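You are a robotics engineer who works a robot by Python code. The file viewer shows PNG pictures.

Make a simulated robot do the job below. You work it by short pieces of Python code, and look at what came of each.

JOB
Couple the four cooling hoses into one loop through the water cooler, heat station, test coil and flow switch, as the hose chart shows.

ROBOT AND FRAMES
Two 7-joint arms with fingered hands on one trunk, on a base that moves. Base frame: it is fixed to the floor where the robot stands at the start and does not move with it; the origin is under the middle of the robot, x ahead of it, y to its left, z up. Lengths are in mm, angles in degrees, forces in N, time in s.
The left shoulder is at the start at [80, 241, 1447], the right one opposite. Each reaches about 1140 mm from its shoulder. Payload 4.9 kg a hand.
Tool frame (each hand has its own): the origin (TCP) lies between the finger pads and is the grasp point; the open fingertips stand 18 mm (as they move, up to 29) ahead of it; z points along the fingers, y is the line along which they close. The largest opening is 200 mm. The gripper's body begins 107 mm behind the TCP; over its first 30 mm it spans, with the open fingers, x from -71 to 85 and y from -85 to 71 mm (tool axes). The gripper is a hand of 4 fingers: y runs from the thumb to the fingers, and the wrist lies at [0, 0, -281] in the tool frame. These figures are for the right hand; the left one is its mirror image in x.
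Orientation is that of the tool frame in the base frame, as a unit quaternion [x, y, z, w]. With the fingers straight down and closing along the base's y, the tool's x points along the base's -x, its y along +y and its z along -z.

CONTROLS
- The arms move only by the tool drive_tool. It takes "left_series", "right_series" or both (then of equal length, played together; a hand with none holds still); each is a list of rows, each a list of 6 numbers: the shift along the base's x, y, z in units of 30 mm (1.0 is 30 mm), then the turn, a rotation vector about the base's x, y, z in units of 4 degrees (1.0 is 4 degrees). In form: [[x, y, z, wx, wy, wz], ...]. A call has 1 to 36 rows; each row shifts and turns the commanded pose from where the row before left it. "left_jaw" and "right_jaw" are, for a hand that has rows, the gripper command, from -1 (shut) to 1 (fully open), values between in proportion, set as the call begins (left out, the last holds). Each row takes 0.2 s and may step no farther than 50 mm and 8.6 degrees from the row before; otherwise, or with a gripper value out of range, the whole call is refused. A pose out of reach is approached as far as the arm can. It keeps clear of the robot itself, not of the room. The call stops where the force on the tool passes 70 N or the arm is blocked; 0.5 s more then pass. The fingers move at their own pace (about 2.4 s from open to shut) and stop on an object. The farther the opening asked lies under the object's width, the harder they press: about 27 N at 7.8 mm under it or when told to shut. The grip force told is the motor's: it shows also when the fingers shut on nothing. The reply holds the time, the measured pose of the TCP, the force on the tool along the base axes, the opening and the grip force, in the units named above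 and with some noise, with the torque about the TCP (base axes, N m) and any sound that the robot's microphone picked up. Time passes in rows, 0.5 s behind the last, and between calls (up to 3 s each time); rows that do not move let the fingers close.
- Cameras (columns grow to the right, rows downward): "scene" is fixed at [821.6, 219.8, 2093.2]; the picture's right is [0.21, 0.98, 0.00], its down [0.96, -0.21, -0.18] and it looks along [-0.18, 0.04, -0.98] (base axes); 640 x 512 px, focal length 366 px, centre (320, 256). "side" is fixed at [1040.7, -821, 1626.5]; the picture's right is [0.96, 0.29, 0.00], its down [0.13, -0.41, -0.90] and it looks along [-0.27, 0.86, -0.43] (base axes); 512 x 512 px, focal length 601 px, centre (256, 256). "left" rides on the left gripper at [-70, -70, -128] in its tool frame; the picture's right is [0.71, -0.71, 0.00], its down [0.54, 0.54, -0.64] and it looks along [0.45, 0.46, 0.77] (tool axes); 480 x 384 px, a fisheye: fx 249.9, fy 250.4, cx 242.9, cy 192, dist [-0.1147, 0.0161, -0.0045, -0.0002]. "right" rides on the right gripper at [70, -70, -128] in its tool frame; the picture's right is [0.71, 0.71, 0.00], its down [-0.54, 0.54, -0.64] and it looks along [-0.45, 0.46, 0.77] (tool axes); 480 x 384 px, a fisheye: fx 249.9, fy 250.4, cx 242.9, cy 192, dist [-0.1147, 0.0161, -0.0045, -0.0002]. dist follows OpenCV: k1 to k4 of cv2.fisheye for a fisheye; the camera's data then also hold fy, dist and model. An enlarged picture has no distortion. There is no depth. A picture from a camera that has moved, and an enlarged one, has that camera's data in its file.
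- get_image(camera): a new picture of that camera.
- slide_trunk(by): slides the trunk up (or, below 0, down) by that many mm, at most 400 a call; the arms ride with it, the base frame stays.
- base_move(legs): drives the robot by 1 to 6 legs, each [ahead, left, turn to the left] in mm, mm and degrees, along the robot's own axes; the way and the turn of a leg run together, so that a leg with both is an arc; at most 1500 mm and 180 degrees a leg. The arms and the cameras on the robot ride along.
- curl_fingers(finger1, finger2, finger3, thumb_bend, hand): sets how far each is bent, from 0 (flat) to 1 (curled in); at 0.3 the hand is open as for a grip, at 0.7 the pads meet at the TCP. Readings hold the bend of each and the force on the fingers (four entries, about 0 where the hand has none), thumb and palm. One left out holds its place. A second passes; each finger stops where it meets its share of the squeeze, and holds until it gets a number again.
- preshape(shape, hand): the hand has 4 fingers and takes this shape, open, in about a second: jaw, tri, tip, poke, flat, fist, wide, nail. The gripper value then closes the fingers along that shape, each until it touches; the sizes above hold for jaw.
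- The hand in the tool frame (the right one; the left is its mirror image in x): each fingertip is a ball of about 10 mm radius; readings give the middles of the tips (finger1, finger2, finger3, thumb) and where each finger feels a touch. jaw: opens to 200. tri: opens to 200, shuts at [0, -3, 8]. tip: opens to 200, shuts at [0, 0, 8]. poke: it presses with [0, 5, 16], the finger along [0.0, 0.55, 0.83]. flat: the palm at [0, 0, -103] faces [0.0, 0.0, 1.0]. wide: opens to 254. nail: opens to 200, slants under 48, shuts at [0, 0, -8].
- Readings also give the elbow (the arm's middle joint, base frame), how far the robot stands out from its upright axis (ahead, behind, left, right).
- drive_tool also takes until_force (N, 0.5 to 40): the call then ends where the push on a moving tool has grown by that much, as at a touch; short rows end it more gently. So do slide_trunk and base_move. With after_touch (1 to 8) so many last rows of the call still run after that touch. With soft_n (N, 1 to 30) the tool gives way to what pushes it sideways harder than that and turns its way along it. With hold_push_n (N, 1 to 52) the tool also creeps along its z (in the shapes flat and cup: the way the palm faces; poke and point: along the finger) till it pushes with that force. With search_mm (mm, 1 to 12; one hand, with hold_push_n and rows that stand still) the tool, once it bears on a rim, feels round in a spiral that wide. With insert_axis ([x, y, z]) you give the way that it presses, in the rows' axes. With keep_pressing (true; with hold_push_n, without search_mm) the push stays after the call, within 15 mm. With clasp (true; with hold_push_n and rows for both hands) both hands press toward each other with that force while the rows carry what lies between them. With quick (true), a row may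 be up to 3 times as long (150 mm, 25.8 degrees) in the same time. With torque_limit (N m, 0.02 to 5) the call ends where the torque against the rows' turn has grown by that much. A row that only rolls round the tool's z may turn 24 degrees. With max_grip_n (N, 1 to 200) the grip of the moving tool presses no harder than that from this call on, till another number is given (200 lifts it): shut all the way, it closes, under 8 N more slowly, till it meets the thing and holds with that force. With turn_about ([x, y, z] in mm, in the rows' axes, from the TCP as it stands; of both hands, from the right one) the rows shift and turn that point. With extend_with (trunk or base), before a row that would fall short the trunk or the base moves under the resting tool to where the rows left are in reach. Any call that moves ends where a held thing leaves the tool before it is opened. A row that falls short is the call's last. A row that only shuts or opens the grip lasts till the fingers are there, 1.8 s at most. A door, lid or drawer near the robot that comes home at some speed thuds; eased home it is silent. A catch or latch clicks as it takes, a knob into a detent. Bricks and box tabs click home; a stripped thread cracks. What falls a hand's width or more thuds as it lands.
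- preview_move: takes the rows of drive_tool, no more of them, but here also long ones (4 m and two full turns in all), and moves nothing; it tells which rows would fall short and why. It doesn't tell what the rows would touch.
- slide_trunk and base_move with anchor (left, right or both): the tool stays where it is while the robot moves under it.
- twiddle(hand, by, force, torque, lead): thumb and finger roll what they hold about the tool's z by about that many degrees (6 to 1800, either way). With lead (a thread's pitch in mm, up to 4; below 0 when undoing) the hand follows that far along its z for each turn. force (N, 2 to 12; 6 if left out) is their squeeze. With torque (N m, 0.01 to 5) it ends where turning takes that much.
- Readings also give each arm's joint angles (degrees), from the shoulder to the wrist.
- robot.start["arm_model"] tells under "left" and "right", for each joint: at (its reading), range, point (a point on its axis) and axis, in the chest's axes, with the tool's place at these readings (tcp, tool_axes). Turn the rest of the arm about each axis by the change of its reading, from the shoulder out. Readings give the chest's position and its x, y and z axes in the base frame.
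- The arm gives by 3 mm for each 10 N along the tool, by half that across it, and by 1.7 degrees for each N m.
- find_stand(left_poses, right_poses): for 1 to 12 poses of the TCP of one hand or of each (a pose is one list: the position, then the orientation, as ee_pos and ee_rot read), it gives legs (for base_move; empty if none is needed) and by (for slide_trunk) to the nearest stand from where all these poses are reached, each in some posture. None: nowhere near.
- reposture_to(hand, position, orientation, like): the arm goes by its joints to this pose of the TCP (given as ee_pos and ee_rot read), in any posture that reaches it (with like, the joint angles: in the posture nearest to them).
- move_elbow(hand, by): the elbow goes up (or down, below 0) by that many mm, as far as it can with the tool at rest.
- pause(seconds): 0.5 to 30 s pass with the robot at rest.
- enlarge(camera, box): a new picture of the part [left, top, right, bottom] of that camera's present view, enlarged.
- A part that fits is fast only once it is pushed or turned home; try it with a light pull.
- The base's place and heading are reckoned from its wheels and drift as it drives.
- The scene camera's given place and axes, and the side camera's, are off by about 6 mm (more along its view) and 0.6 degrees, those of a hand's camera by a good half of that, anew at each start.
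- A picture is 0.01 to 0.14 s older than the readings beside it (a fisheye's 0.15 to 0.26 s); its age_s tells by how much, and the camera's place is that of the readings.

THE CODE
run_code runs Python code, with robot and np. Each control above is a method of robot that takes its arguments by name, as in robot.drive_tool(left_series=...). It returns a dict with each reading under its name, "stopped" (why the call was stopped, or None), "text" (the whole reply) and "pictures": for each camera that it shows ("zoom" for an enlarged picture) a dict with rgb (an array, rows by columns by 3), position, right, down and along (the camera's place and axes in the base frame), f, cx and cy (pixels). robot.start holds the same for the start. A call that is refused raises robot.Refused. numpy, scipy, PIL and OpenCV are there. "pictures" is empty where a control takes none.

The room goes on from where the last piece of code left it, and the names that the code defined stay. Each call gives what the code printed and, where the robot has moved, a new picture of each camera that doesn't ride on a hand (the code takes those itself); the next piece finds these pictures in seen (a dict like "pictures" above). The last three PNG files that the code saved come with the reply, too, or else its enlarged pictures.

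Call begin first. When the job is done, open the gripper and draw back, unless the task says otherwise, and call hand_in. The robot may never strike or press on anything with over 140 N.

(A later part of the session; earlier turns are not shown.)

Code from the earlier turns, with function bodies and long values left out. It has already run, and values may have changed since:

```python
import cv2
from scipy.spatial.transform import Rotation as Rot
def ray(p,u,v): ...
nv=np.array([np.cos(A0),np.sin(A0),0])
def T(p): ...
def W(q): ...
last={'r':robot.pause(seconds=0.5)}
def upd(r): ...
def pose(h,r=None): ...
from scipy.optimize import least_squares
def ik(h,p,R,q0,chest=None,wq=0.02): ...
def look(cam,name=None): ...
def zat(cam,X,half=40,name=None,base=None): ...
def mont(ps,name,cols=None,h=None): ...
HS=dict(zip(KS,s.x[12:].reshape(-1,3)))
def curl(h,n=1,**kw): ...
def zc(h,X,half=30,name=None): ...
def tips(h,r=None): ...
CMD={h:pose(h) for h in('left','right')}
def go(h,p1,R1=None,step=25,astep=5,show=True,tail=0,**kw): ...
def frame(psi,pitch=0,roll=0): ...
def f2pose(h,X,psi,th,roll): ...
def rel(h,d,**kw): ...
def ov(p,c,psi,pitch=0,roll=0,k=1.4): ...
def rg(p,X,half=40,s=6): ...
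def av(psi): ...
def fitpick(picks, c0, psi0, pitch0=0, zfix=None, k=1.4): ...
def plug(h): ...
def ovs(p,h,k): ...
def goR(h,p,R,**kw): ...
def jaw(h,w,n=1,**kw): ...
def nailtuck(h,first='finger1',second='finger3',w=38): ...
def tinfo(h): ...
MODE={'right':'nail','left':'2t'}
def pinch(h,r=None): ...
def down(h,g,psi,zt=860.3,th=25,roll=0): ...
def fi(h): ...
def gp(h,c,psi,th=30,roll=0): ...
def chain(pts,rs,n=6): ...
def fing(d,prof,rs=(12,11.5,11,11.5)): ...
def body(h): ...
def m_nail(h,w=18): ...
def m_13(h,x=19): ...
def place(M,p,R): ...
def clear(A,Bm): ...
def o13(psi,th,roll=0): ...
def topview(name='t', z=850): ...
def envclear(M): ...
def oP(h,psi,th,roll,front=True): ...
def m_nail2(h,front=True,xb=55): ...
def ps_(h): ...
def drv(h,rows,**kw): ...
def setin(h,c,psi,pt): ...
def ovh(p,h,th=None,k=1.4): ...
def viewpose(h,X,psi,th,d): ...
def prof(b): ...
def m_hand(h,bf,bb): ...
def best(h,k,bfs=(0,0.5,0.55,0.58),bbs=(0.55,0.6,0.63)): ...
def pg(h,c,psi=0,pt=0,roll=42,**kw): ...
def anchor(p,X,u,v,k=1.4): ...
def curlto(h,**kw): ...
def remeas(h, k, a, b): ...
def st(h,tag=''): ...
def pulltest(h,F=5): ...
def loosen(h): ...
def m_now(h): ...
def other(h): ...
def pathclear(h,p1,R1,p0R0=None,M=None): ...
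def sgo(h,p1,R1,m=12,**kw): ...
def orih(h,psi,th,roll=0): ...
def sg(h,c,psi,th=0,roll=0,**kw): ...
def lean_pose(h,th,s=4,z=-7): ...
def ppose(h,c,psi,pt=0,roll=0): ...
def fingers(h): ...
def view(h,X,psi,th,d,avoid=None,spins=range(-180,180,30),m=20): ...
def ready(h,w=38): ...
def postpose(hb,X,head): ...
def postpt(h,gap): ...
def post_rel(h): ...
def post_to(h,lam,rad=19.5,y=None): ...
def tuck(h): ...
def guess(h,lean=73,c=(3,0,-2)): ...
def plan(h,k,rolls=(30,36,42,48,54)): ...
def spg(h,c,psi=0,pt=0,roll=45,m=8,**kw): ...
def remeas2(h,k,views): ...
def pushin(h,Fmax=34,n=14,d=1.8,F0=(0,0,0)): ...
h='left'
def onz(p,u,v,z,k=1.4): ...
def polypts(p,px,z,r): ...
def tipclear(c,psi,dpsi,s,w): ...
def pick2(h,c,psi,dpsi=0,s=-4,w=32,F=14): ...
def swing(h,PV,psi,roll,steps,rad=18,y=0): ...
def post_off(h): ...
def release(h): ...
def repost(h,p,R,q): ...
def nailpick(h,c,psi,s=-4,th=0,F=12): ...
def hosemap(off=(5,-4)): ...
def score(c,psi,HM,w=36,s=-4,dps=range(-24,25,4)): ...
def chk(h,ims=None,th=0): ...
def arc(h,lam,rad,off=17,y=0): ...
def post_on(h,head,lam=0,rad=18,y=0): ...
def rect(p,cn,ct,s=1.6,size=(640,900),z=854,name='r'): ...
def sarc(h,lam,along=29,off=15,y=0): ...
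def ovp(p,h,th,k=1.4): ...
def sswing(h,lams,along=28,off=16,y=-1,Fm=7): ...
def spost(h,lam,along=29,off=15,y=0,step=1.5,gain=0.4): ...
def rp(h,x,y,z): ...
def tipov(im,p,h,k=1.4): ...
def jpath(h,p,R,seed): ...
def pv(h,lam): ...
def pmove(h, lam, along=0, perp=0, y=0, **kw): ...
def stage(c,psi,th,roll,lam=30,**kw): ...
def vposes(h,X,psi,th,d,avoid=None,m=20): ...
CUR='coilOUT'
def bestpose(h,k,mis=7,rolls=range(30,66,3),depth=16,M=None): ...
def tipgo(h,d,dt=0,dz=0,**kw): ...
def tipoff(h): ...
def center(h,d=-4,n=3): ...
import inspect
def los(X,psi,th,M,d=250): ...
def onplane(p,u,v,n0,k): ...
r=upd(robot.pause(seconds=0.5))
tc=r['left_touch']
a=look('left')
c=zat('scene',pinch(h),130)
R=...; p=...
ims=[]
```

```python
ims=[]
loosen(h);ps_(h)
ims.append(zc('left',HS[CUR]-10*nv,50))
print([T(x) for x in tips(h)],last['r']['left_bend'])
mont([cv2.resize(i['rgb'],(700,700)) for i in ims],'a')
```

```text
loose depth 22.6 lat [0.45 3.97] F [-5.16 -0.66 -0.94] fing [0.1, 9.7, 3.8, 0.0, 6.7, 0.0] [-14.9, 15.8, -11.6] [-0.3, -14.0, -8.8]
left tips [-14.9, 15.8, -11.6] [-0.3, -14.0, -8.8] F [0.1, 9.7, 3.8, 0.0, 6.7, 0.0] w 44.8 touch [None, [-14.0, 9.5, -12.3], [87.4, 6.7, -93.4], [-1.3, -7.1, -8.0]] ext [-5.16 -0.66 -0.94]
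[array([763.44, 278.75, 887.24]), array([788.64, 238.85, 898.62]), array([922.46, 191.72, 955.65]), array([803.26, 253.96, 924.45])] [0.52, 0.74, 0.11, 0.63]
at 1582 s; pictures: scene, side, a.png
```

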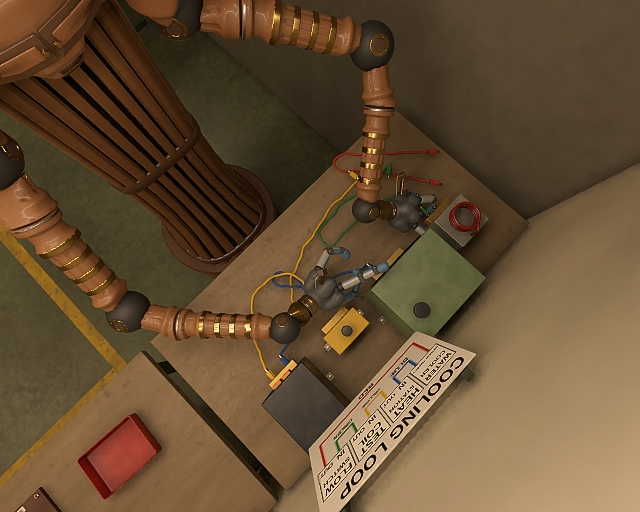

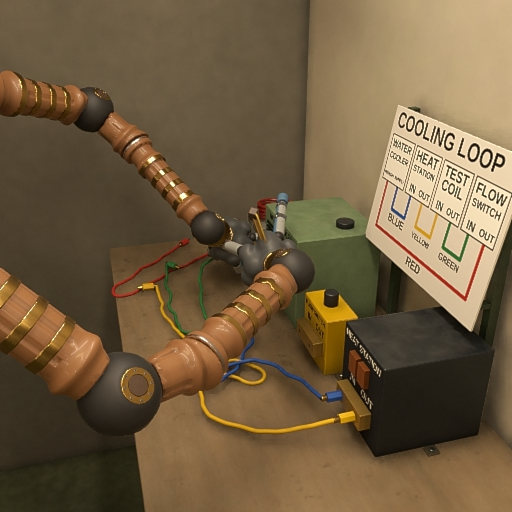

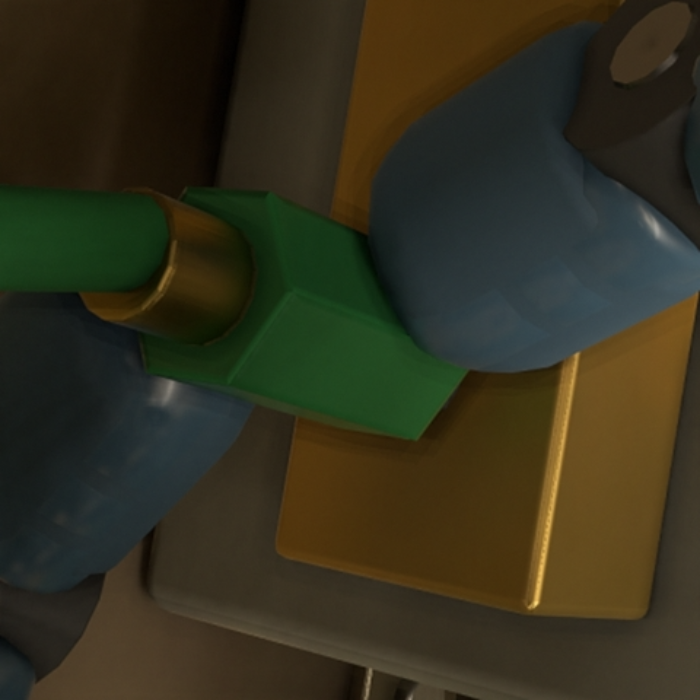

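```python
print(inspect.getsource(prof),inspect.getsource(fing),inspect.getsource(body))
ims=[]
curl(h,1,finger2=0.62,thumb_bend=0.6);ps_(h)
ims.append(zc('left',HS[CUR]-10*nv,50))
print([T(x) for x in tips(h)],last['r']['left_bend'],last['r']['left_fingertips'])
mont([cv2.resize(i['rgb'],(700,700)) for i in ims],'a')
```

```text
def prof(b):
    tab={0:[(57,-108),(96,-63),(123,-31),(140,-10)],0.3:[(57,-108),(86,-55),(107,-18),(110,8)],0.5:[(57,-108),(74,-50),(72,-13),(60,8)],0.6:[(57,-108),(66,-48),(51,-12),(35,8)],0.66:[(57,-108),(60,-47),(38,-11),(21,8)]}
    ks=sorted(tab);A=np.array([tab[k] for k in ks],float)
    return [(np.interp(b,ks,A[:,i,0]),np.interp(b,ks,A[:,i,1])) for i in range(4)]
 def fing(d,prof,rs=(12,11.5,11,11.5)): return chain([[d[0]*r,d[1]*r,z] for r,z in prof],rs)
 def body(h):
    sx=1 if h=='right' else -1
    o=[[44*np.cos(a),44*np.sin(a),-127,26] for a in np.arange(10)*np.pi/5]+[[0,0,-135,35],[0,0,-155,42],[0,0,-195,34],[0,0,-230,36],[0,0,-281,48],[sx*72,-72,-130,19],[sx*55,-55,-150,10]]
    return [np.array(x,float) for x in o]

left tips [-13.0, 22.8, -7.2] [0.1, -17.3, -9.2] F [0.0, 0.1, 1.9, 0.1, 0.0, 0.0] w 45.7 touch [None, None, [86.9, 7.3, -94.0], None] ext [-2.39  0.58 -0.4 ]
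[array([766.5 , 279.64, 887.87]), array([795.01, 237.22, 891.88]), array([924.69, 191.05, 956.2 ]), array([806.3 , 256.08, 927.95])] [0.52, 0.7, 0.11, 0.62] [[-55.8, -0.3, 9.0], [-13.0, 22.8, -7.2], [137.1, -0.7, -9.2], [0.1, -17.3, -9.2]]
at 1583 s; pictures: scene, side, a.png
```

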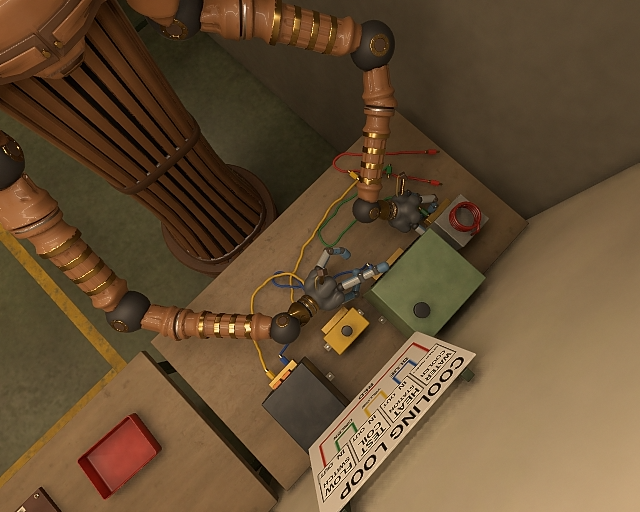

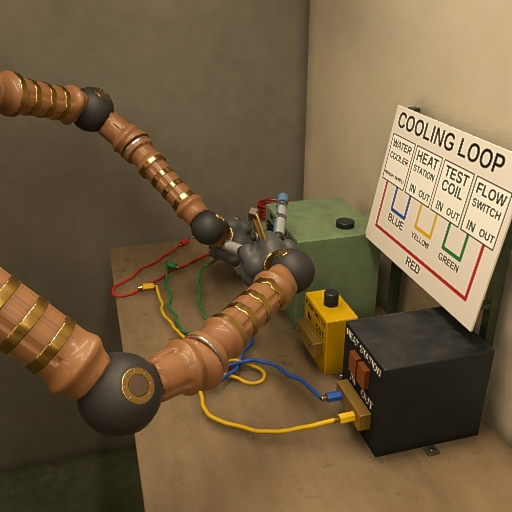

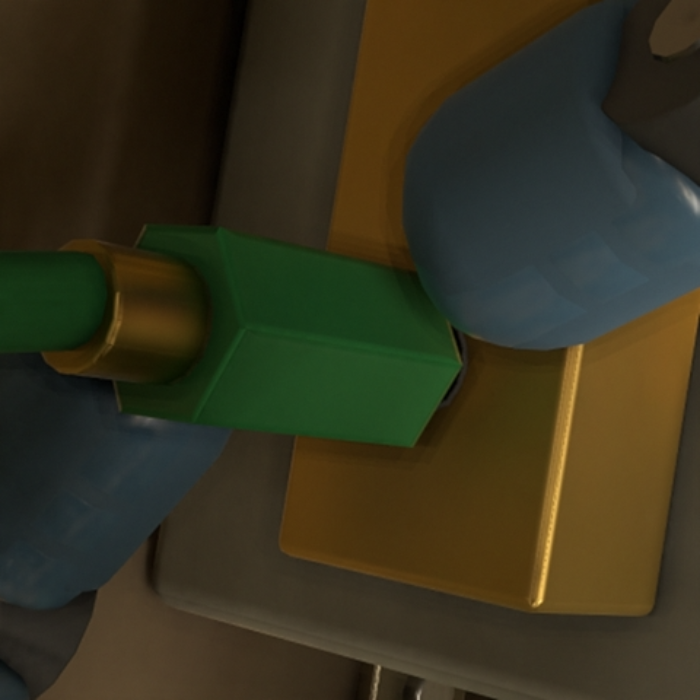

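```python
upd(robot.pause(seconds=0.5));ps_(h)
print([T(x) for x in tips(h)],last['r']['left_bend'],last['r']['left_fingertips'])
p1=zc('left',HS[CUR]-10*nv,50)
mont([cv2.resize(p1['rgb'],(700,700))],'a')
```

```text
left tips [-12.0, 24.7, -7.0] [0.6, -19.1, -9.7] F [0.0, 0.0, 2.0, 0.0, 0.1, 0.0] w 45.8 touch [None, None, [87.4, 6.7, -93.7], None] ext [-0.33  1.62  0.28]
[array([766.37, 279.5 , 887.85]), array([795.84, 235.64, 890.55]), array([924.79, 191.08, 955.88]), array([806.51, 256.62, 929.67])] [0.52, 0.69, 0.11, 0.61] [[-55.8, -0.3, 9.0], [-12.0, 24.7, -7.0], [137.1, -0.7, -9.2], [0.6, -19.1, -9.7]]
at 1583 s; pictures: scene, side, a.png
```

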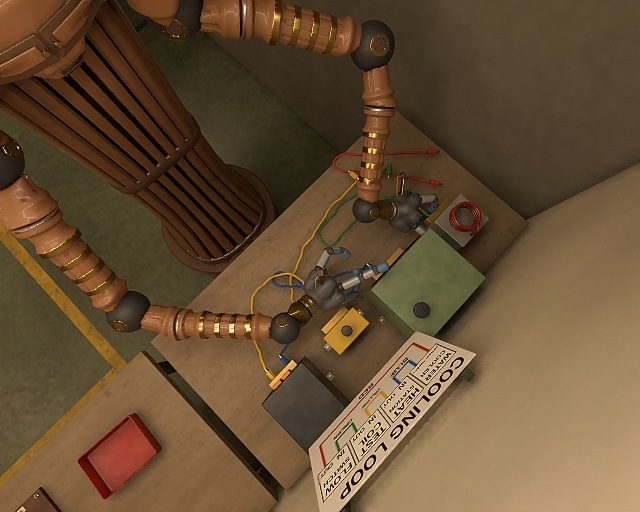

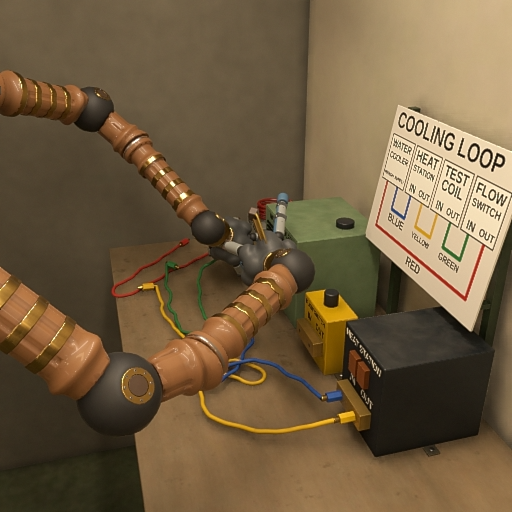

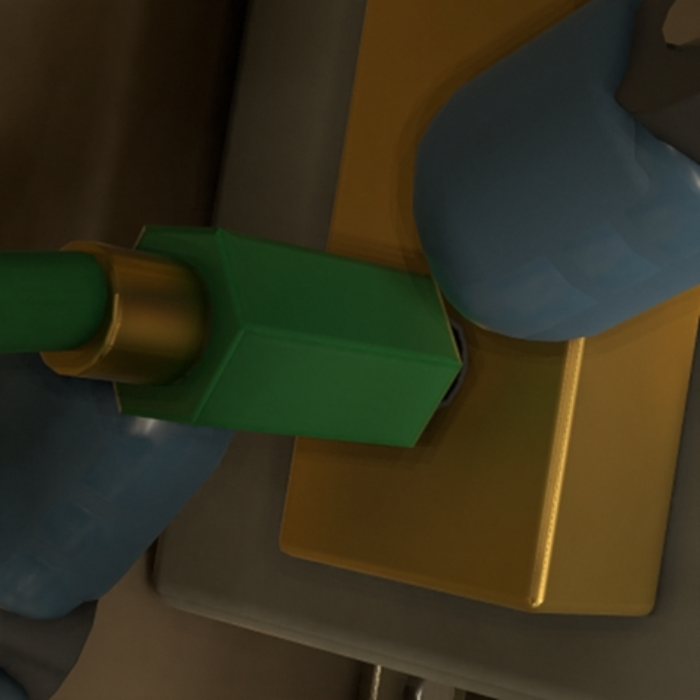

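```python
k=700/480
def hexfit(p,pts,c0,k,hole=None):
    # pts: (u,v,s,corner index)
    def f(x):
        F=frame(x[3],x[4],x[5]);out=[]
        for u,v,s_,j in pts:
            an=np.radians(60*j);P=x[:3]+F@np.array([s_,x[6]*np.cos(an),x[6]*np.sin(an)])
            o,d=ray(p,u/k,v/k);e=P-o;out+=list(e-d*(e@d))
        return np.array(out)
    s=min((least_squares(f,np.r_[c0,0,0,r0,10]) for r0 in (-30,0,30)),key=lambda s:s.cost);print(T(s.x[:3]),s.x[3:],np.abs(s.fun).max());return s.x
pts=[(413,446,14,3),(461,366,14,2),(435,280,14,1),(195,420,-14,3),(243,328,-14,2),(218,228,-14,1),(145,228,-14,0),(122,412,-14,4)]
x=hexfit(p1,pts,HS[CUR]-24*nv,k)
for nm,(u,v) in dict(bl=(282,548),br=(535,604)).items():print(nm,[onplane(p1,u,v,n0,k).round(1) for n0 in (822,818)])
print(T(x[:3]+14*frame(x[3],x[4])[:,0]),T(x[:3]+28*frame(x[3],x[4])[:,0]))
```

```text
[797.79 247.41 908.11] [  1.34   1.78 -31.93   9.16] 0.09669401235620967
bl [array([822. , 226.7, 889.6]), array([818. , 227.1, 893.3])]
br [array([822. , 227.1, 922.9]), array([818. , 227.5, 925.5])]
[811.78 247.74 908.55] [825.77 248.07 908.99]
at 1583 s; pictures: none, as the robot has not moved
```

```python
p,R=gp(h,W([790,247.3,908]),0,50,45)
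print(pathclear(h,p,R),envclear(place(m_now(h),p,R)))
ims=[]
p0,R0=CMD[h]
rel(h,[-6,1,0],step=3,show=False)
r=go(h,p,R,step=4,astep=2.5,tail=1,until_force=6);ps_(h)
print([T(x) for x in tips(h)],last['r']['left_bend'],last['r']['left_fingertips'])
p1=zc('left',HS[CUR]-20*nv,50)
mont([cv2.resize(p1['rgb'],(700,700)),cv2.resize(look('left')['rgb'],(875,700))],'a')
```

```text
(('b4', 6.1), np.float64(88.9)) [('table', 9.0), ('cool', 11.4), ('b4', 19.5)]
left t 1587.2 pinch [793.42 249.2  903.76] err [ 1.92 -0.12 -3.16] 0.4 F [-0.64 -0.06 -0.2 ] elb [ 337.  351. 1283.] q [  65.   72. -130.   98.  -10.  -68.  -24.]
left tips [-1.3, 20.3, -3.7] [-0.1, -21.6, -7.2] F [0.1, 0.0, 0.1, 0.0, 0.1, 0.0] w 47.3 touch None ext [-0.64 -0.06 -0.2 ]
[array([769.24, 285.63, 867.25]), array([794.25, 235.54, 887.79]), array([878.76, 172.11, 979.77]), array([792.59, 262.86, 919.74])] [0.52, 0.71, 0.11, 0.6] [[-55.8, -0.3, 9.0], [-1.3, 20.3, -3.7], [137.1, -0.7, -9.2], [-0.1, -21.6, -7.2]]
at 1587 s; pictures: scene, side, a.png
```

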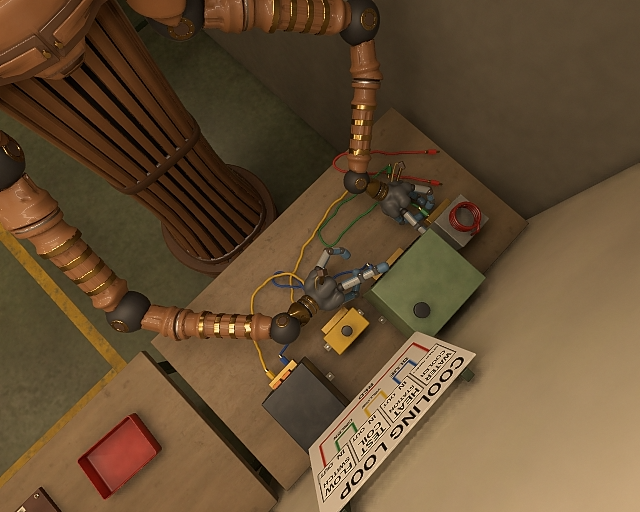

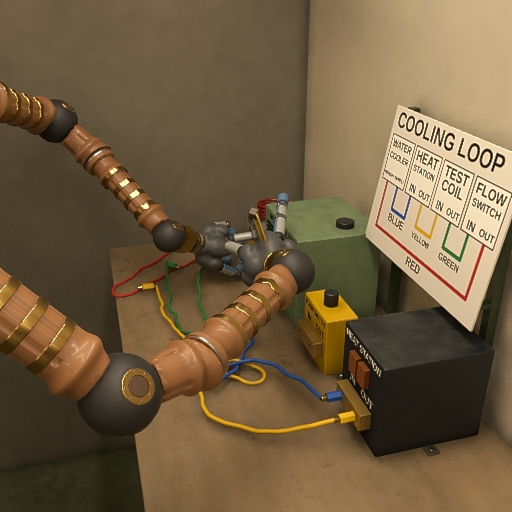

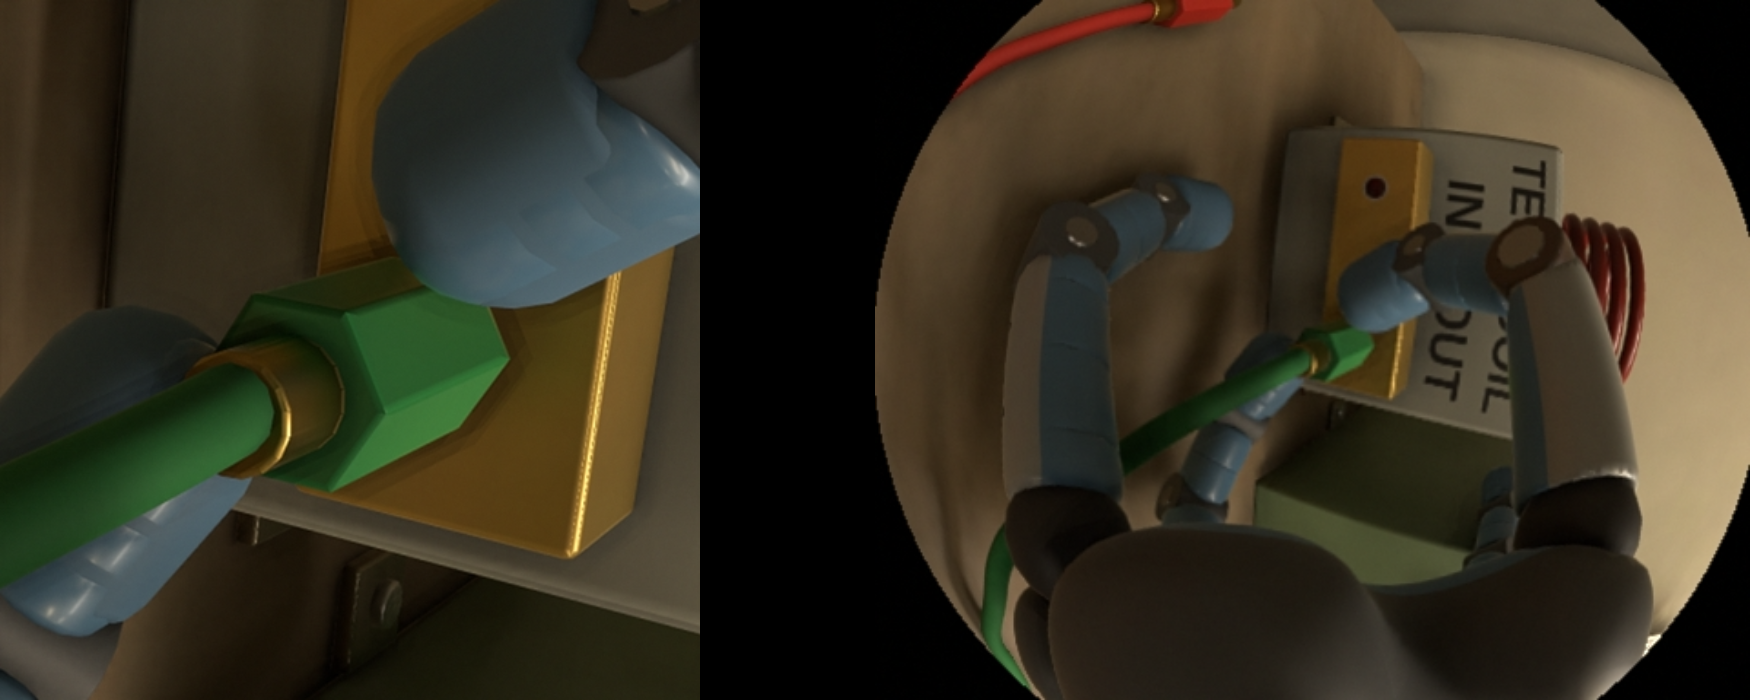

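```python
pts=[(465,425,14,3),(509,358,14,2),(333,491,-14,3),(384,414,-14,2),(346,314,-14,1),(254,295,-14,0),(392,256,14,0)]
x=hexfit(p1,pts,HS[CUR]-24*nv,k)
print(onplane(p1,571,556,818,k))
tg=W([792,247.6,907.5]);d=tg-pinch(h);print(T(d))
rel(h,T(d)*1.0,step=2,tail=2);print([T(x) for x in tips(h)],last['r']['left_fingertips'])
```

```text
[813.36 243.7  901.1 ] [  3.58   4.37 -31.7   10.2 ] 0.2486695444682141
[818.   227.46 924.57]
[-1.42 -1.6   3.74]
left t 1588.3 pinch [790.8  247.46 909.87] err [ 0.35 -0.75 -1.7 ] 0.3 F [-0.65 -1.01 -0.6 ] elb [ 333.  350. 1285.] q [  65.   72. -130.   99.  -10.  -68.  -24.]
[array([766.13, 283.36, 872.5 ]), array([792.04, 234.33, 894.78]), array([876.03, 170.03, 984.84]), array([789.56, 260.59, 924.95])] [[-55.8, -0.3, 9.0], [-0.4, 18.3, -3.5], [137.1, -0.7, -9.2], [-0.1, -21.6, -7.2]]
at 1588 s; pictures: scene, side
```

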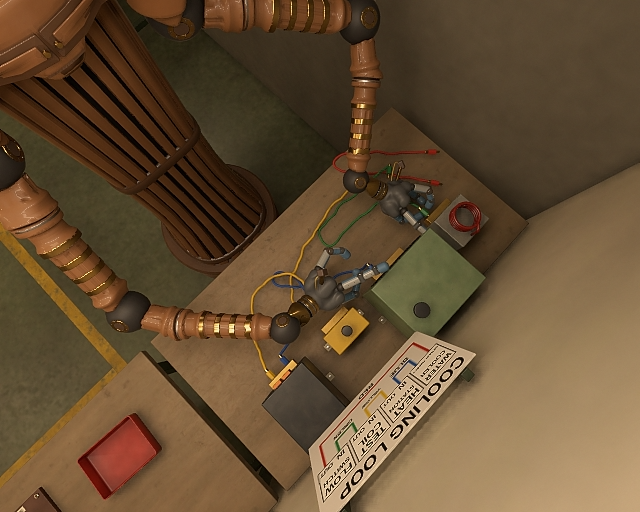

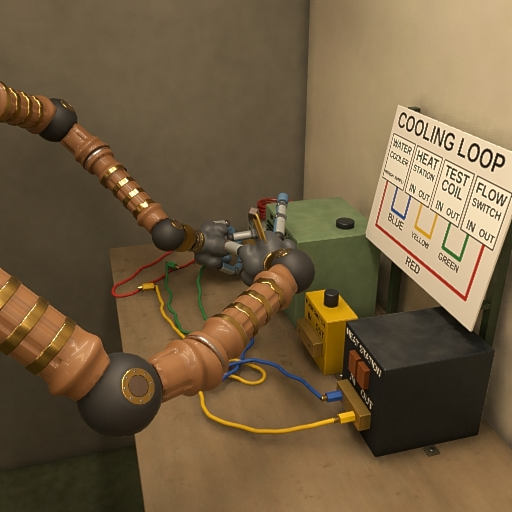

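```python
rel(h,[1,0.3,-1.5],step=2,tail=0,show=False)
curl(h,1,finger2=0.85,thumb_bend=0.8);ps_(h)
drv(h,[[0]*6]*4,max_grip_n=9);ps_(h)
curl(h,1,finger2=0.85,thumb_bend=0.8);ps_(h)
print([T(x) for x in tips(h)],last['r']['left_bend'],last['r']['left_fingertips'])
p1=zc('left',HS[CUR]-20*nv,50)
mont([cv2.resize(p1['rgb'],(700,700))],'a')
```

```text
left tips [0.5, 17.8, -1.9] [0.5, -19.7, -4.0] F [0.0, 0.5, 0.0, 0.0, 0.0, 0.1] w 45.2 touch [None, [1.1, 9.0, -3.9], None, None] ext [-0.22 -0.01 -0.13]
left tips [0.5, 17.8, -1.9] [0.0, -12.3, 2.6] F [0.0, 1.3, 0.0, 0.0, 2.2, 0.0] w 42.6 touch [None, [0.6, 9.7, -3.3], None, [5.1, -8.4, -2.6]] ext [-0.63  0.1   0.1 ]
left tips [0.1, 19.0, -0.9] [0.0, -9.7, 3.0] F [0.0, 3.1, 0.0, 0.0, 5.8, 0.0] w 41.6 touch [None, [2.0, 9.5, -3.0], None, [4.5, -5.3, -0.8]] ext [-1.43  2.02  1.33]
[array([766.55, 286.76, 871.83]), array([794.83, 238.27, 892.9 ]), array([877.55, 171.85, 986.62]), array([797.76, 260.35, 911.41])] [0.52, 0.7, 0.0, 0.67] [[-55.8, -0.3, 9.0], [0.1, 19.0, -0.9], [140.0, -0.5, -10.1], [0.0, -9.7, 3.0]]
at 1592 s; pictures: scene, side, a.png
```

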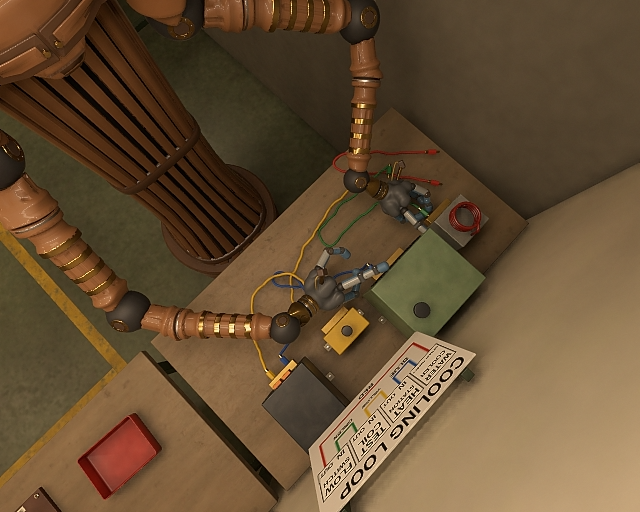

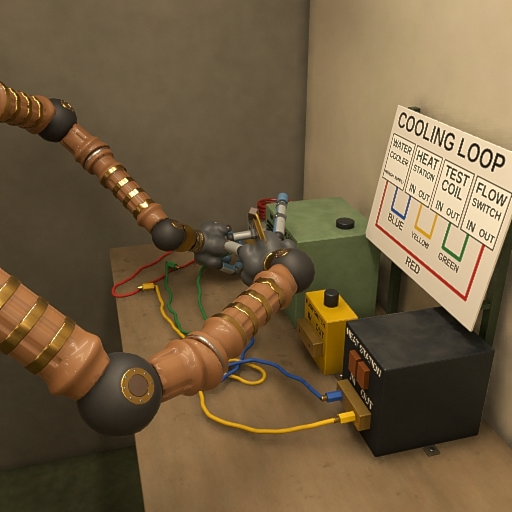

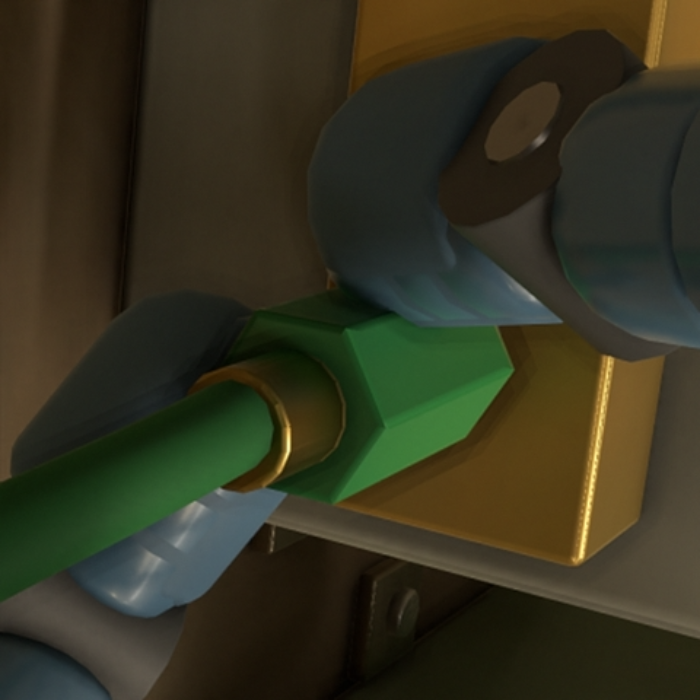

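```python
curl(h,1,finger2=0.64,thumb_bend=0.61);ps_(h)
rel(h,[-4,-3,3],step=2,tail=1,show=False)
curl(h,1,finger2=0.64,thumb_bend=0.61);ps_(h)
print([T(x) for x in tips(h)],last['r']['left_bend'],last['r']['left_fingertips'])
p1=zc('left',HS[CUR]-20*nv,50)
mont([cv2.resize(p1['rgb'],(700,700))],'a')
```

```text
left tips [0.3, 21.6, 1.1] [-0.1, -27.5, 5.6] F [0.0, 0.0, 0.0, 0.0, 0.1, 0.0] w 47.0 touch None ext [-0.53  0.64  0.45]
left tips [-0.4, 25.3, 7.2] [-0.6, -31.8, 7.8] F [0.0, 0.0, 0.2, 0.0, 0.1, 0.0] w 49.6 touch None ext [-0.13  0.15 -0.13]
[array([765.24, 281.76, 872.63]), array([799.38, 232.73, 885.18]), array([876.48, 166.7 , 987.04]), array([799.92, 273.42, 925.24])] [0.52, 0.64, 0.0, 0.61] [[-55.8, -0.3, 9.0], [-0.4, 25.3, 7.2], [140.0, -0.5, -10.1], [-0.6, -31.8, 7.8]]
at 1596 s; pictures: scene, side, a.png
```

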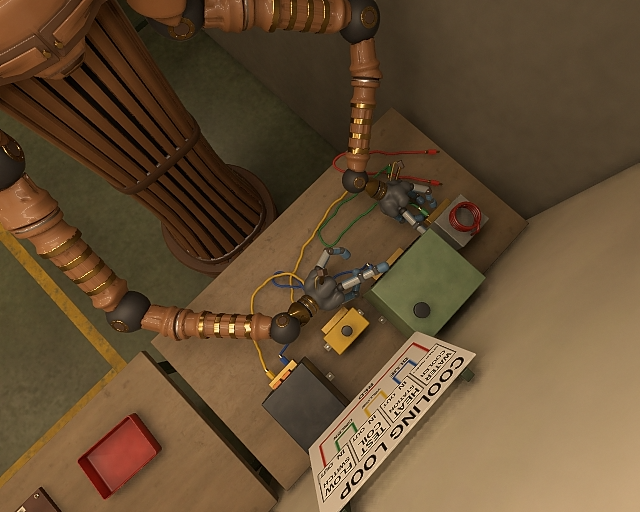

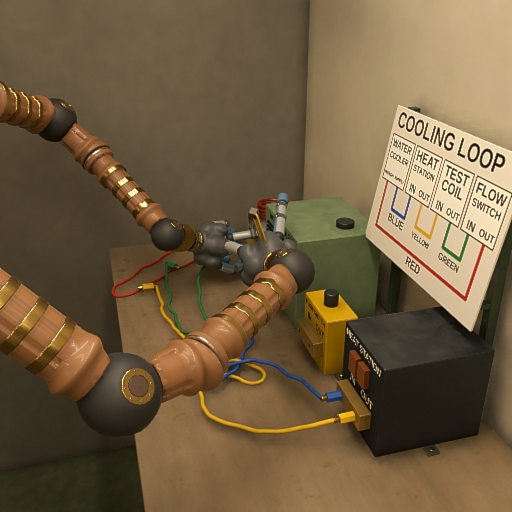

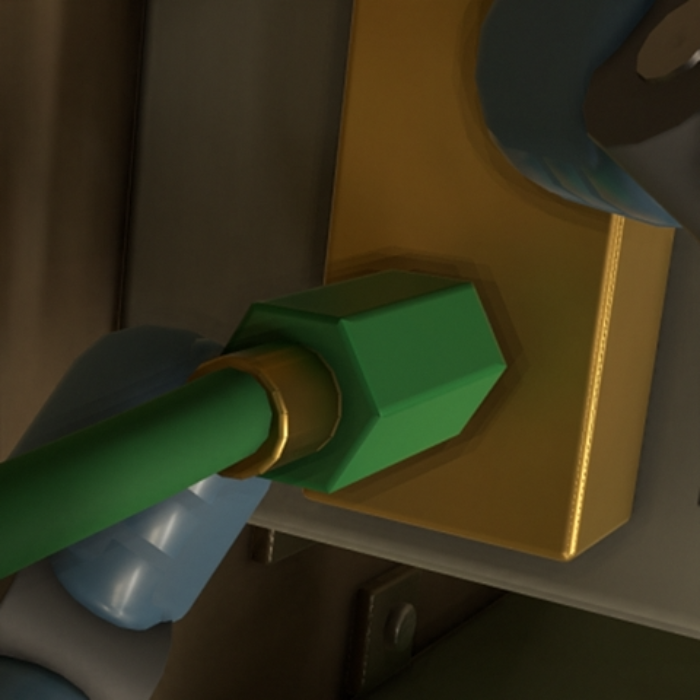

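```python
p,R=pose(h);d=W([792.5,247.5,908])-(p+R@np.array([0,0,4.5]));print(T(d))
rel(h,T(d),step=2,tail=1,show=False)
curl(h,1,finger2=0.8,thumb_bend=0.8);ps_(h)
curl(h,1,finger2=0.8,thumb_bend=0.8);ps_(h)
print([T(x) for x in tips(h)],last['r']['left_bend'],last['r']['left_fingertips'])
p1=zc('left',HS[CUR]-20*nv,50)
mont([cv2.resize(p1['rgb'],(700,700))],'a')
```

```text
[-5.16 -1.65  3.45]
left tips [-0.3, 17.5, 4.8] [-0.3, -15.7, 7.9] F [0.1, 2.8, 1.4, 0.0, 2.2, 0.0] w 42.2 touch [None, [2.3, 10.1, 3.8], [130.7, 7.9, -42.9], [1.8, -7.2, 6.6]] ext [-0.1   1.17 -0.72]
left tips [-0.1, 19.1, 5.3] [0.5, -12.0, 7.3] F [0.0, 5.0, 0.4, 0.0, 6.3, 0.1] w 41.9 touch [None, [1.2, 11.7, 4.0], None, [3.1, -4.4, 5.3]] ext [-1.08  1.66 -0.14]
[array([758.96, 281.11, 877.86]), array([791.87, 235.42, 895.79]), array([870.43, 165.15, 994.23]), array([793.87, 257.92, 917.26])] [0.52, 0.67, 0.0, 0.68] [[-55.8, -0.3, 9.0], [-0.1, 19.1, 5.3], [141.7, -1.4, -11.2], [0.5, -12.0, 7.3]]
at 1600 s; pictures: scene, side, a.png
```

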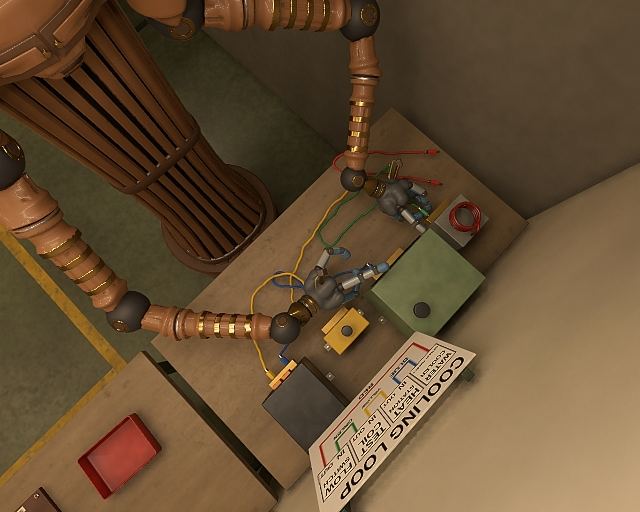

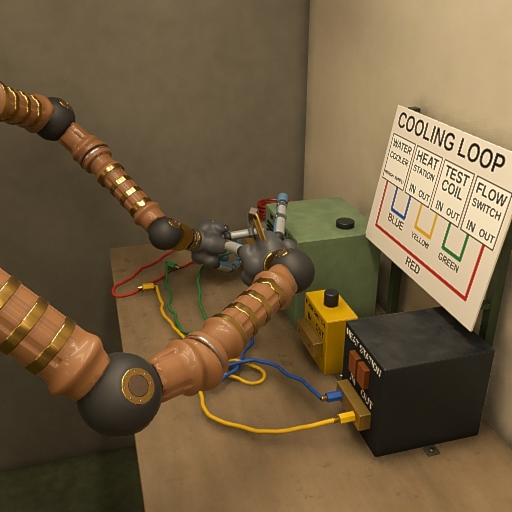

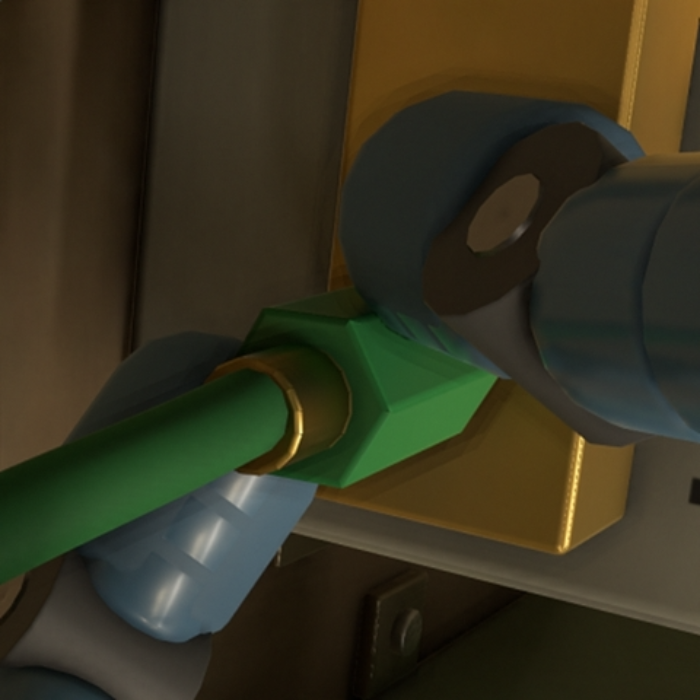

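```python
c=W([797.8,247.4,908.1])
p,R=CMD[h];Q=Rot.from_rotvec(nv*np.radians(-3)).as_matrix()
print(T(Q@R[:,0]),T(R[:,0]))
go(h,c+Q@(p-c),Q@R,astep=1.5,show=False)
drv(h,[[0]*6]*6,max_grip_n=200);ps_(h)
setin(h,c+nv*4,0,0)
st(h)
r=pushin(h,Fmax=33,n=14)
p1=zc('left',HS[CUR]-20*nv,50)
mont([cv2.resize(p1['rgb'],(700,700))],'a')
```

```text
[ 0.64 -0.51  0.57] [ 0.64 -0.54  0.54]
left tips [-0.1, 19.1, 5.3] [0.5, -12.0, 7.3] F [0.0, 5.1, 0.0, 0.1, 6.0, 0.1] w 41.9 touch [None, [1.0, 12.3, 4.1], None, [2.4, -5.2, 6.0]] ext [-1.49  1.09  0.53]
in hand [ 6.52  1.77 12.27] [ 0.64 -0.    0.77] lean 50.3
 depth 7.8 lat [1.4 1.1] F [-1.49  1.09  0.53] fing [0.0, 5.1, 0.0, 0.1, 6.0, 0.1] [-0.1, 19.1, 5.3] [0.5, -12.0, 7.3]
0 depth 7.9 lat [0.8  1.18] F [-4.22  2.26  0.48] fing [0.0, 5.1, 0.0, 0.0, 7.3, 0.0] [0.3, 19.2, 4.2] [0.5, -12.0, 7.3]
1 depth 8.1 lat [1.1  1.17] F [-4.93  0.74  0.78] fing [0.1, 5.5, 0.0, 0.0, 7.2, 0.0] [0.3, 19.2, 4.2] [0.5, -12.0, 7.3]
2 depth 9.5 lat [1.73 1.28] F [-7.68  1.66  1.19] fing [0.0, 5.7, 0.0, 0.1, 8.5, 0.0] [0.3, 19.2, 4.2] [0.5, -12.0, 7.3]
3 depth 13.0 lat [ 2.47 -0.22] F [-7.17  1.57  0.01] fing [0.0, 5.1, 0.0, 0.1, 6.9, 0.1] [-1.7, 18.3, 5.3] [0.5, -12.0, 7.3]
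4 depth 14.0 lat [ 2.76 -1.02] F [-6.38  2.51  0.75] fing [0.0, 4.7, 0.0, 0.1, 6.8, 0.0] [-1.7, 18.3, 5.3] [0.5, -12.0, 7.3]
5 depth 15.3 lat [1.59 0.78] F [-7.09  3.23 -0.05] fing [0.0, 4.4, 0.0, 0.0, 6.6, 0.0] [-2.0, 17.3, 5.2] [0.1, -11.1, 6.2]
6 depth 18.4 lat [ 2.9  -0.82] F [-6.43  3.82 -0.16] fing [0.0, 4.2, 0.0, 0.1, 6.5, 0.0] [-1.5, 18.1, 4.7] [0.1, -11.1, 6.2]
7 depth 19.8 lat [ 3.56 -0.22] F [-7.61  3.18 -0.09] fing [0.1, 4.5, 0.0, 0.0, 7.3, 0.0] [-1.5, 18.1, 4.7] [0.6, -11.0, 6.5]
8 depth 20.0 lat [ 3.91 -0.18] F [-9.94  3.44 -0.03] fing [0.0, 5.2, 0.1, 0.0, 9.4, 0.1] [-1.5, 18.1, 4.7] [0.6, -11.0, 6.5]
  >> ['stopped in row 4 (left hand): the held thing left the tool; the commanded pose is now the measured one']
9 depth 19.3 lat [ 3.18 -1.43] F [-15.86   3.86  -1.41] fing [0.0, 4.0, 0.0, 0.0, 6.6, 0.1] [-1.5, 18.1, 4.7] [0.1, -9.8, 5.6]
at 1611 s; pictures: scene, side, a.png
```

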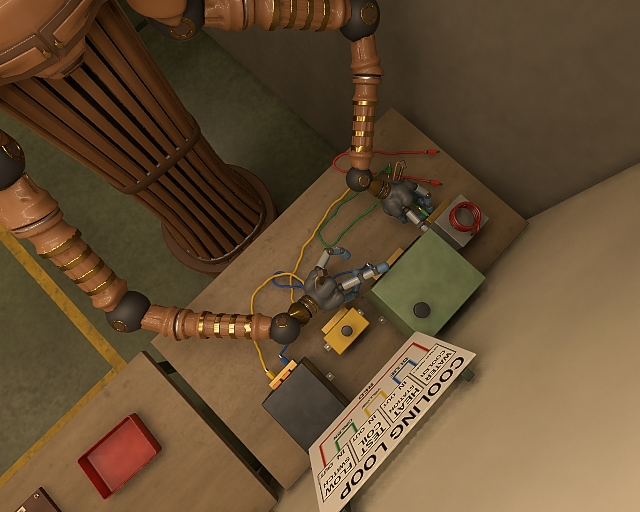

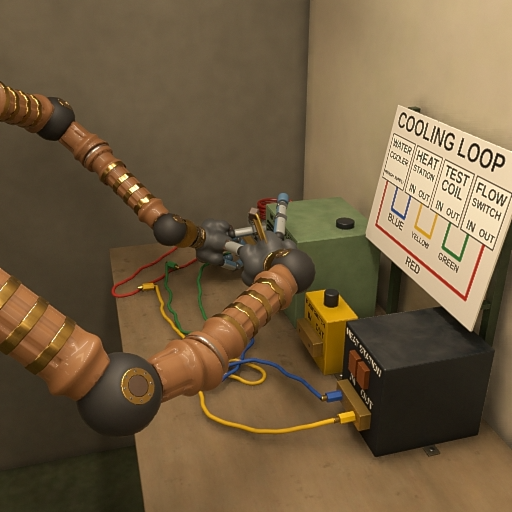

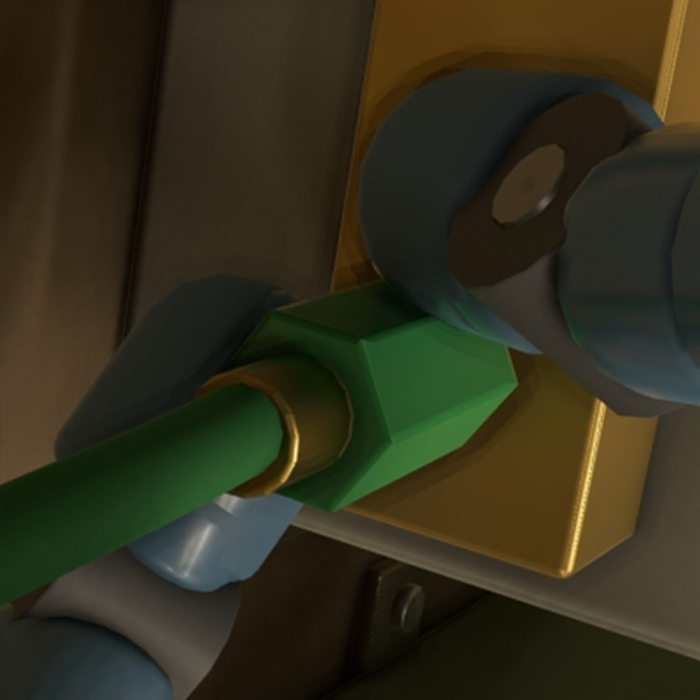

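```python
rel(h,[-3,0,0],step=1.5,tail=1,show=False);st(h)
curl(h,1,finger2=0.64,thumb_bend=0.63);ps_(h)
p,R=pose(h);d=W([792,247.0,908])-(p+R@np.array([0,2,5]));print(T(d))
rel(h,T(d),step=2,tail=2,show=False)
p,R=pose(h);print(T(p+R@np.array([0,2,5])))
curl(h,1,finger2=0.8,thumb_bend=0.8);ps_(h)
curl(h,1,finger2=0.8,thumb_bend=0.8);ps_(h)
print([T(x) for x in tips(h)],last['r']['left_bend'],last['r']['left_fingertips'])
p1=zc('left',HS[CUR]-20*nv,50)
mont([cv2.resize(p1['rgb'],(700,700))],'a')
```

```text
depth 19.1 lat [ 3.88 -0.68] F [ 0.65  1.37 -0.4 ] fing [0.0, 3.8, 0.0, 0.0, 3.3, 0.0] [-1.0, 18.2, 5.0] [0.1, -9.8, 5.6]
left tips [0.2, 25.3, 8.9] [-0.3, -25.8, 8.3] F [0.0, 0.0, 0.1, 0.1, 0.1, 0.0] w 46.8 touch None ext [0.25 0.18 0.01]
[-9.97 -2.98  1.44]
[792.64 248.28 908.76]
left tips [1.1, 18.7, 5.2] [-0.6, -7.8, 7.2] F [0.0, 11.0, 0.1, 0.0, 12.3, 0.1] w 41.0 touch [None, [2.3, 13.2, 5.1], None, [4.1, -2.9, 3.9]] ext [ 0.23  0.84 -0.05]
left tips [-0.5, 20.5, 6.7] [0.3, -6.7, 4.7] F [0.0, 10.6, 0.1, 0.0, 16.0, 0.1] w 40.8 touch [None, [2.2, 14.3, 4.0], None, [3.3, -0.2, 3.7]] ext [-0.2   4.73  0.35]
[array([758.81, 281.9 , 876.54]), array([792.93, 237.43, 895.34]), array([870.3 , 174.73, 997.57]), array([791.8 , 256.44, 914.88])] [0.52, 0.66, 0.04, 0.69] [[-55.8, -0.3, 9.0], [-0.5, 20.5, 6.7], [139.6, -0.5, -10.6], [0.3, -6.7, 4.7]]
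at 1617 s; pictures: scene, side, a.png
```

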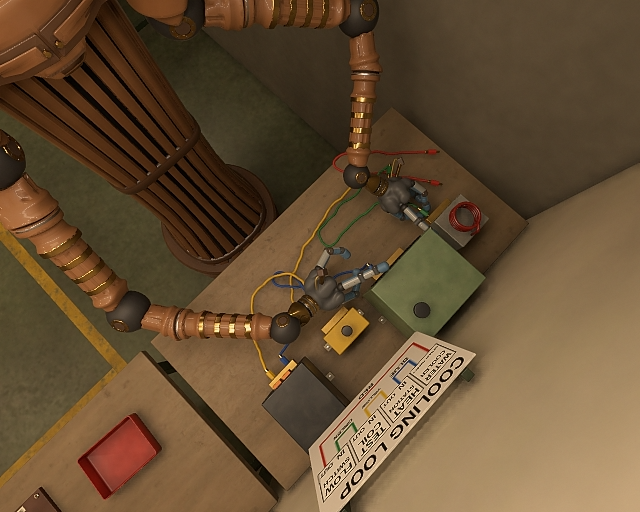

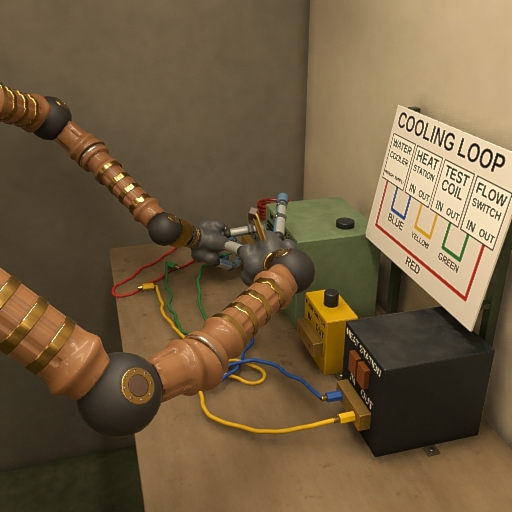

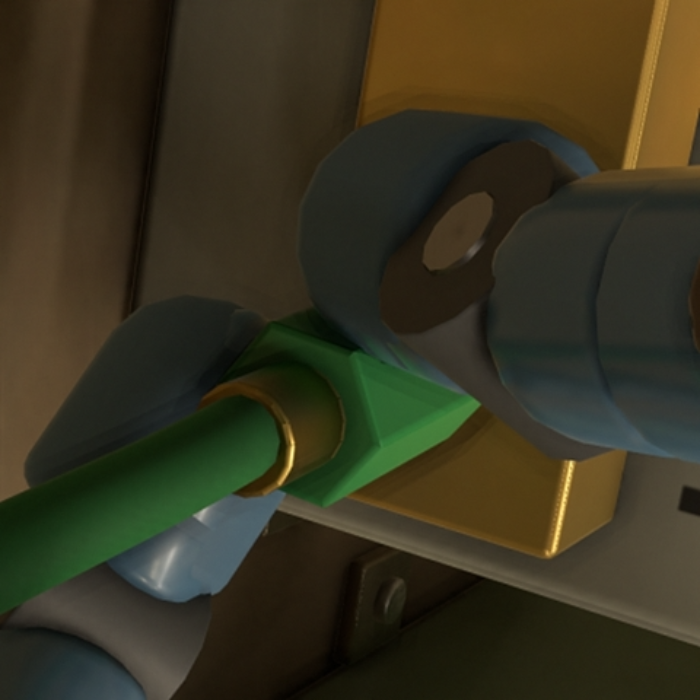

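```python
curl(h,1,finger2=1.0,thumb_bend=1.0);ps_(h)
for i in range(3):
    F=T(upd(robot.pause(seconds=0.5))['left_mean force'])
    if np.abs(F[1:]).max()<1.2:break
    rel(h,[0,np.clip(F[1]*0.25,-1.5,1.5),np.clip(F[2]*0.25,-1.5,1.5)],step=1,tail=1,show=False);ps_(h)
setin(h,W([801.8,247,907.5]),0,0);st(h)
r=pushin(h,Fmax=33,n=6)
p1=zc('left',HS[CUR]-20*nv,50)
mont([cv2.resize(p1['rgb'],(700,700))],'a')
```

```text
left tips [0.5, 22.2, 8.4] [0.5, -5.5, 3.1] F [0.0, 8.0, 0.0, 0.0, 15.0, 0.0] w 40.8 touch [None, [2.1, 15.4, 6.5], None, [4.0, 0.9, 1.9]] ext [0.53 6.79 0.61]
left tips [0.5, 22.2, 8.4] [0.3, -3.9, 4.1] F [0.0, 8.3, 0.0, 0.0, 14.6, 0.0] w 40.8 touch [None, [0.6, 14.3, 6.6], None, [4.7, 1.2, 1.5]] ext [0.25 6.63 1.1 ]
left tips [0.5, 22.2, 8.4] [0.3, -3.9, 4.1] F [0.0, 8.5, 0.1, 0.0, 13.8, 0.0] w 40.8 touch [None, [1.3, 15.2, 5.9], None, [4.1, 0.8, 1.8]] ext [1.02 5.06 0.1 ]
left tips [0.5, 22.2, 8.4] [-0.3, -2.8, 4.0] F [0.1, 8.4, 0.0, 0.0, 13.1, 0.0] w 40.8 touch [None, [1.3, 15.8, 6.1], None, [3.9, 2.6, 1.0]] ext [0.58 4.75 3.1 ]
in hand [ 8.91  7.19 10.38] [0.65 0.   0.76] lean 49.7
 depth 7.8 lat [1.  0.5] F [0.58 4.75 3.1 ] fing [0.1, 8.4, 0.0, 0.0, 13.1, 0.0] [0.5, 22.2, 8.4] [-0.3, -2.8, 4.0]
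0 depth 9.7 lat [2.54 0.65] F [-2.5   6.92  2.14] fing [0.0, 7.3, 0.1, 0.0, 13.7, 0.1] [-2.7, 21.8, 8.9] [-0.1, -2.0, 2.1]
1 depth 10.9 lat [4.59 0.44] F [-2.7   8.72  1.43] fing [0.1, 6.5, 0.0, 0.0, 13.0, 0.0] [-2.6, 21.2, 7.7] [-0.7, 0.2, 1.3]
2 depth 12.6 lat [5.78 0.67] F [-3.23  8.8   1.63] fing [0.0, 6.3, 0.1, 0.0, 12.1, 0.0] [-2.6, 21.2, 7.7] [-0.5, 0.2, 1.3]
3 depth 12.5 lat [7.3  0.14] F [-5.92  8.92  0.93] fing [0.0, 6.3, 0.0, 0.0, 12.9, 0.0] [-3.5, 20.0, 7.8] [0.0, 2.4, -1.2]
4 depth 13.5 lat [8.53 0.44] F [-8.26  9.85  1.24] fing [0.0, 6.1, 0.1, 0.0, 13.8, 0.0] [-3.9, 19.0, 6.4] [0.3, 2.6, -0.5]
5 depth 14.8 lat [ 7.67 -0.08] F [-9.51 10.06  0.51] fing [0.1, 6.3, 0.1, 0.1, 14.1, 0.0] [-3.9, 19.0, 6.4] [0.3, 2.6, -0.5]
at 1627 s; pictures: scene, side, a.png
```

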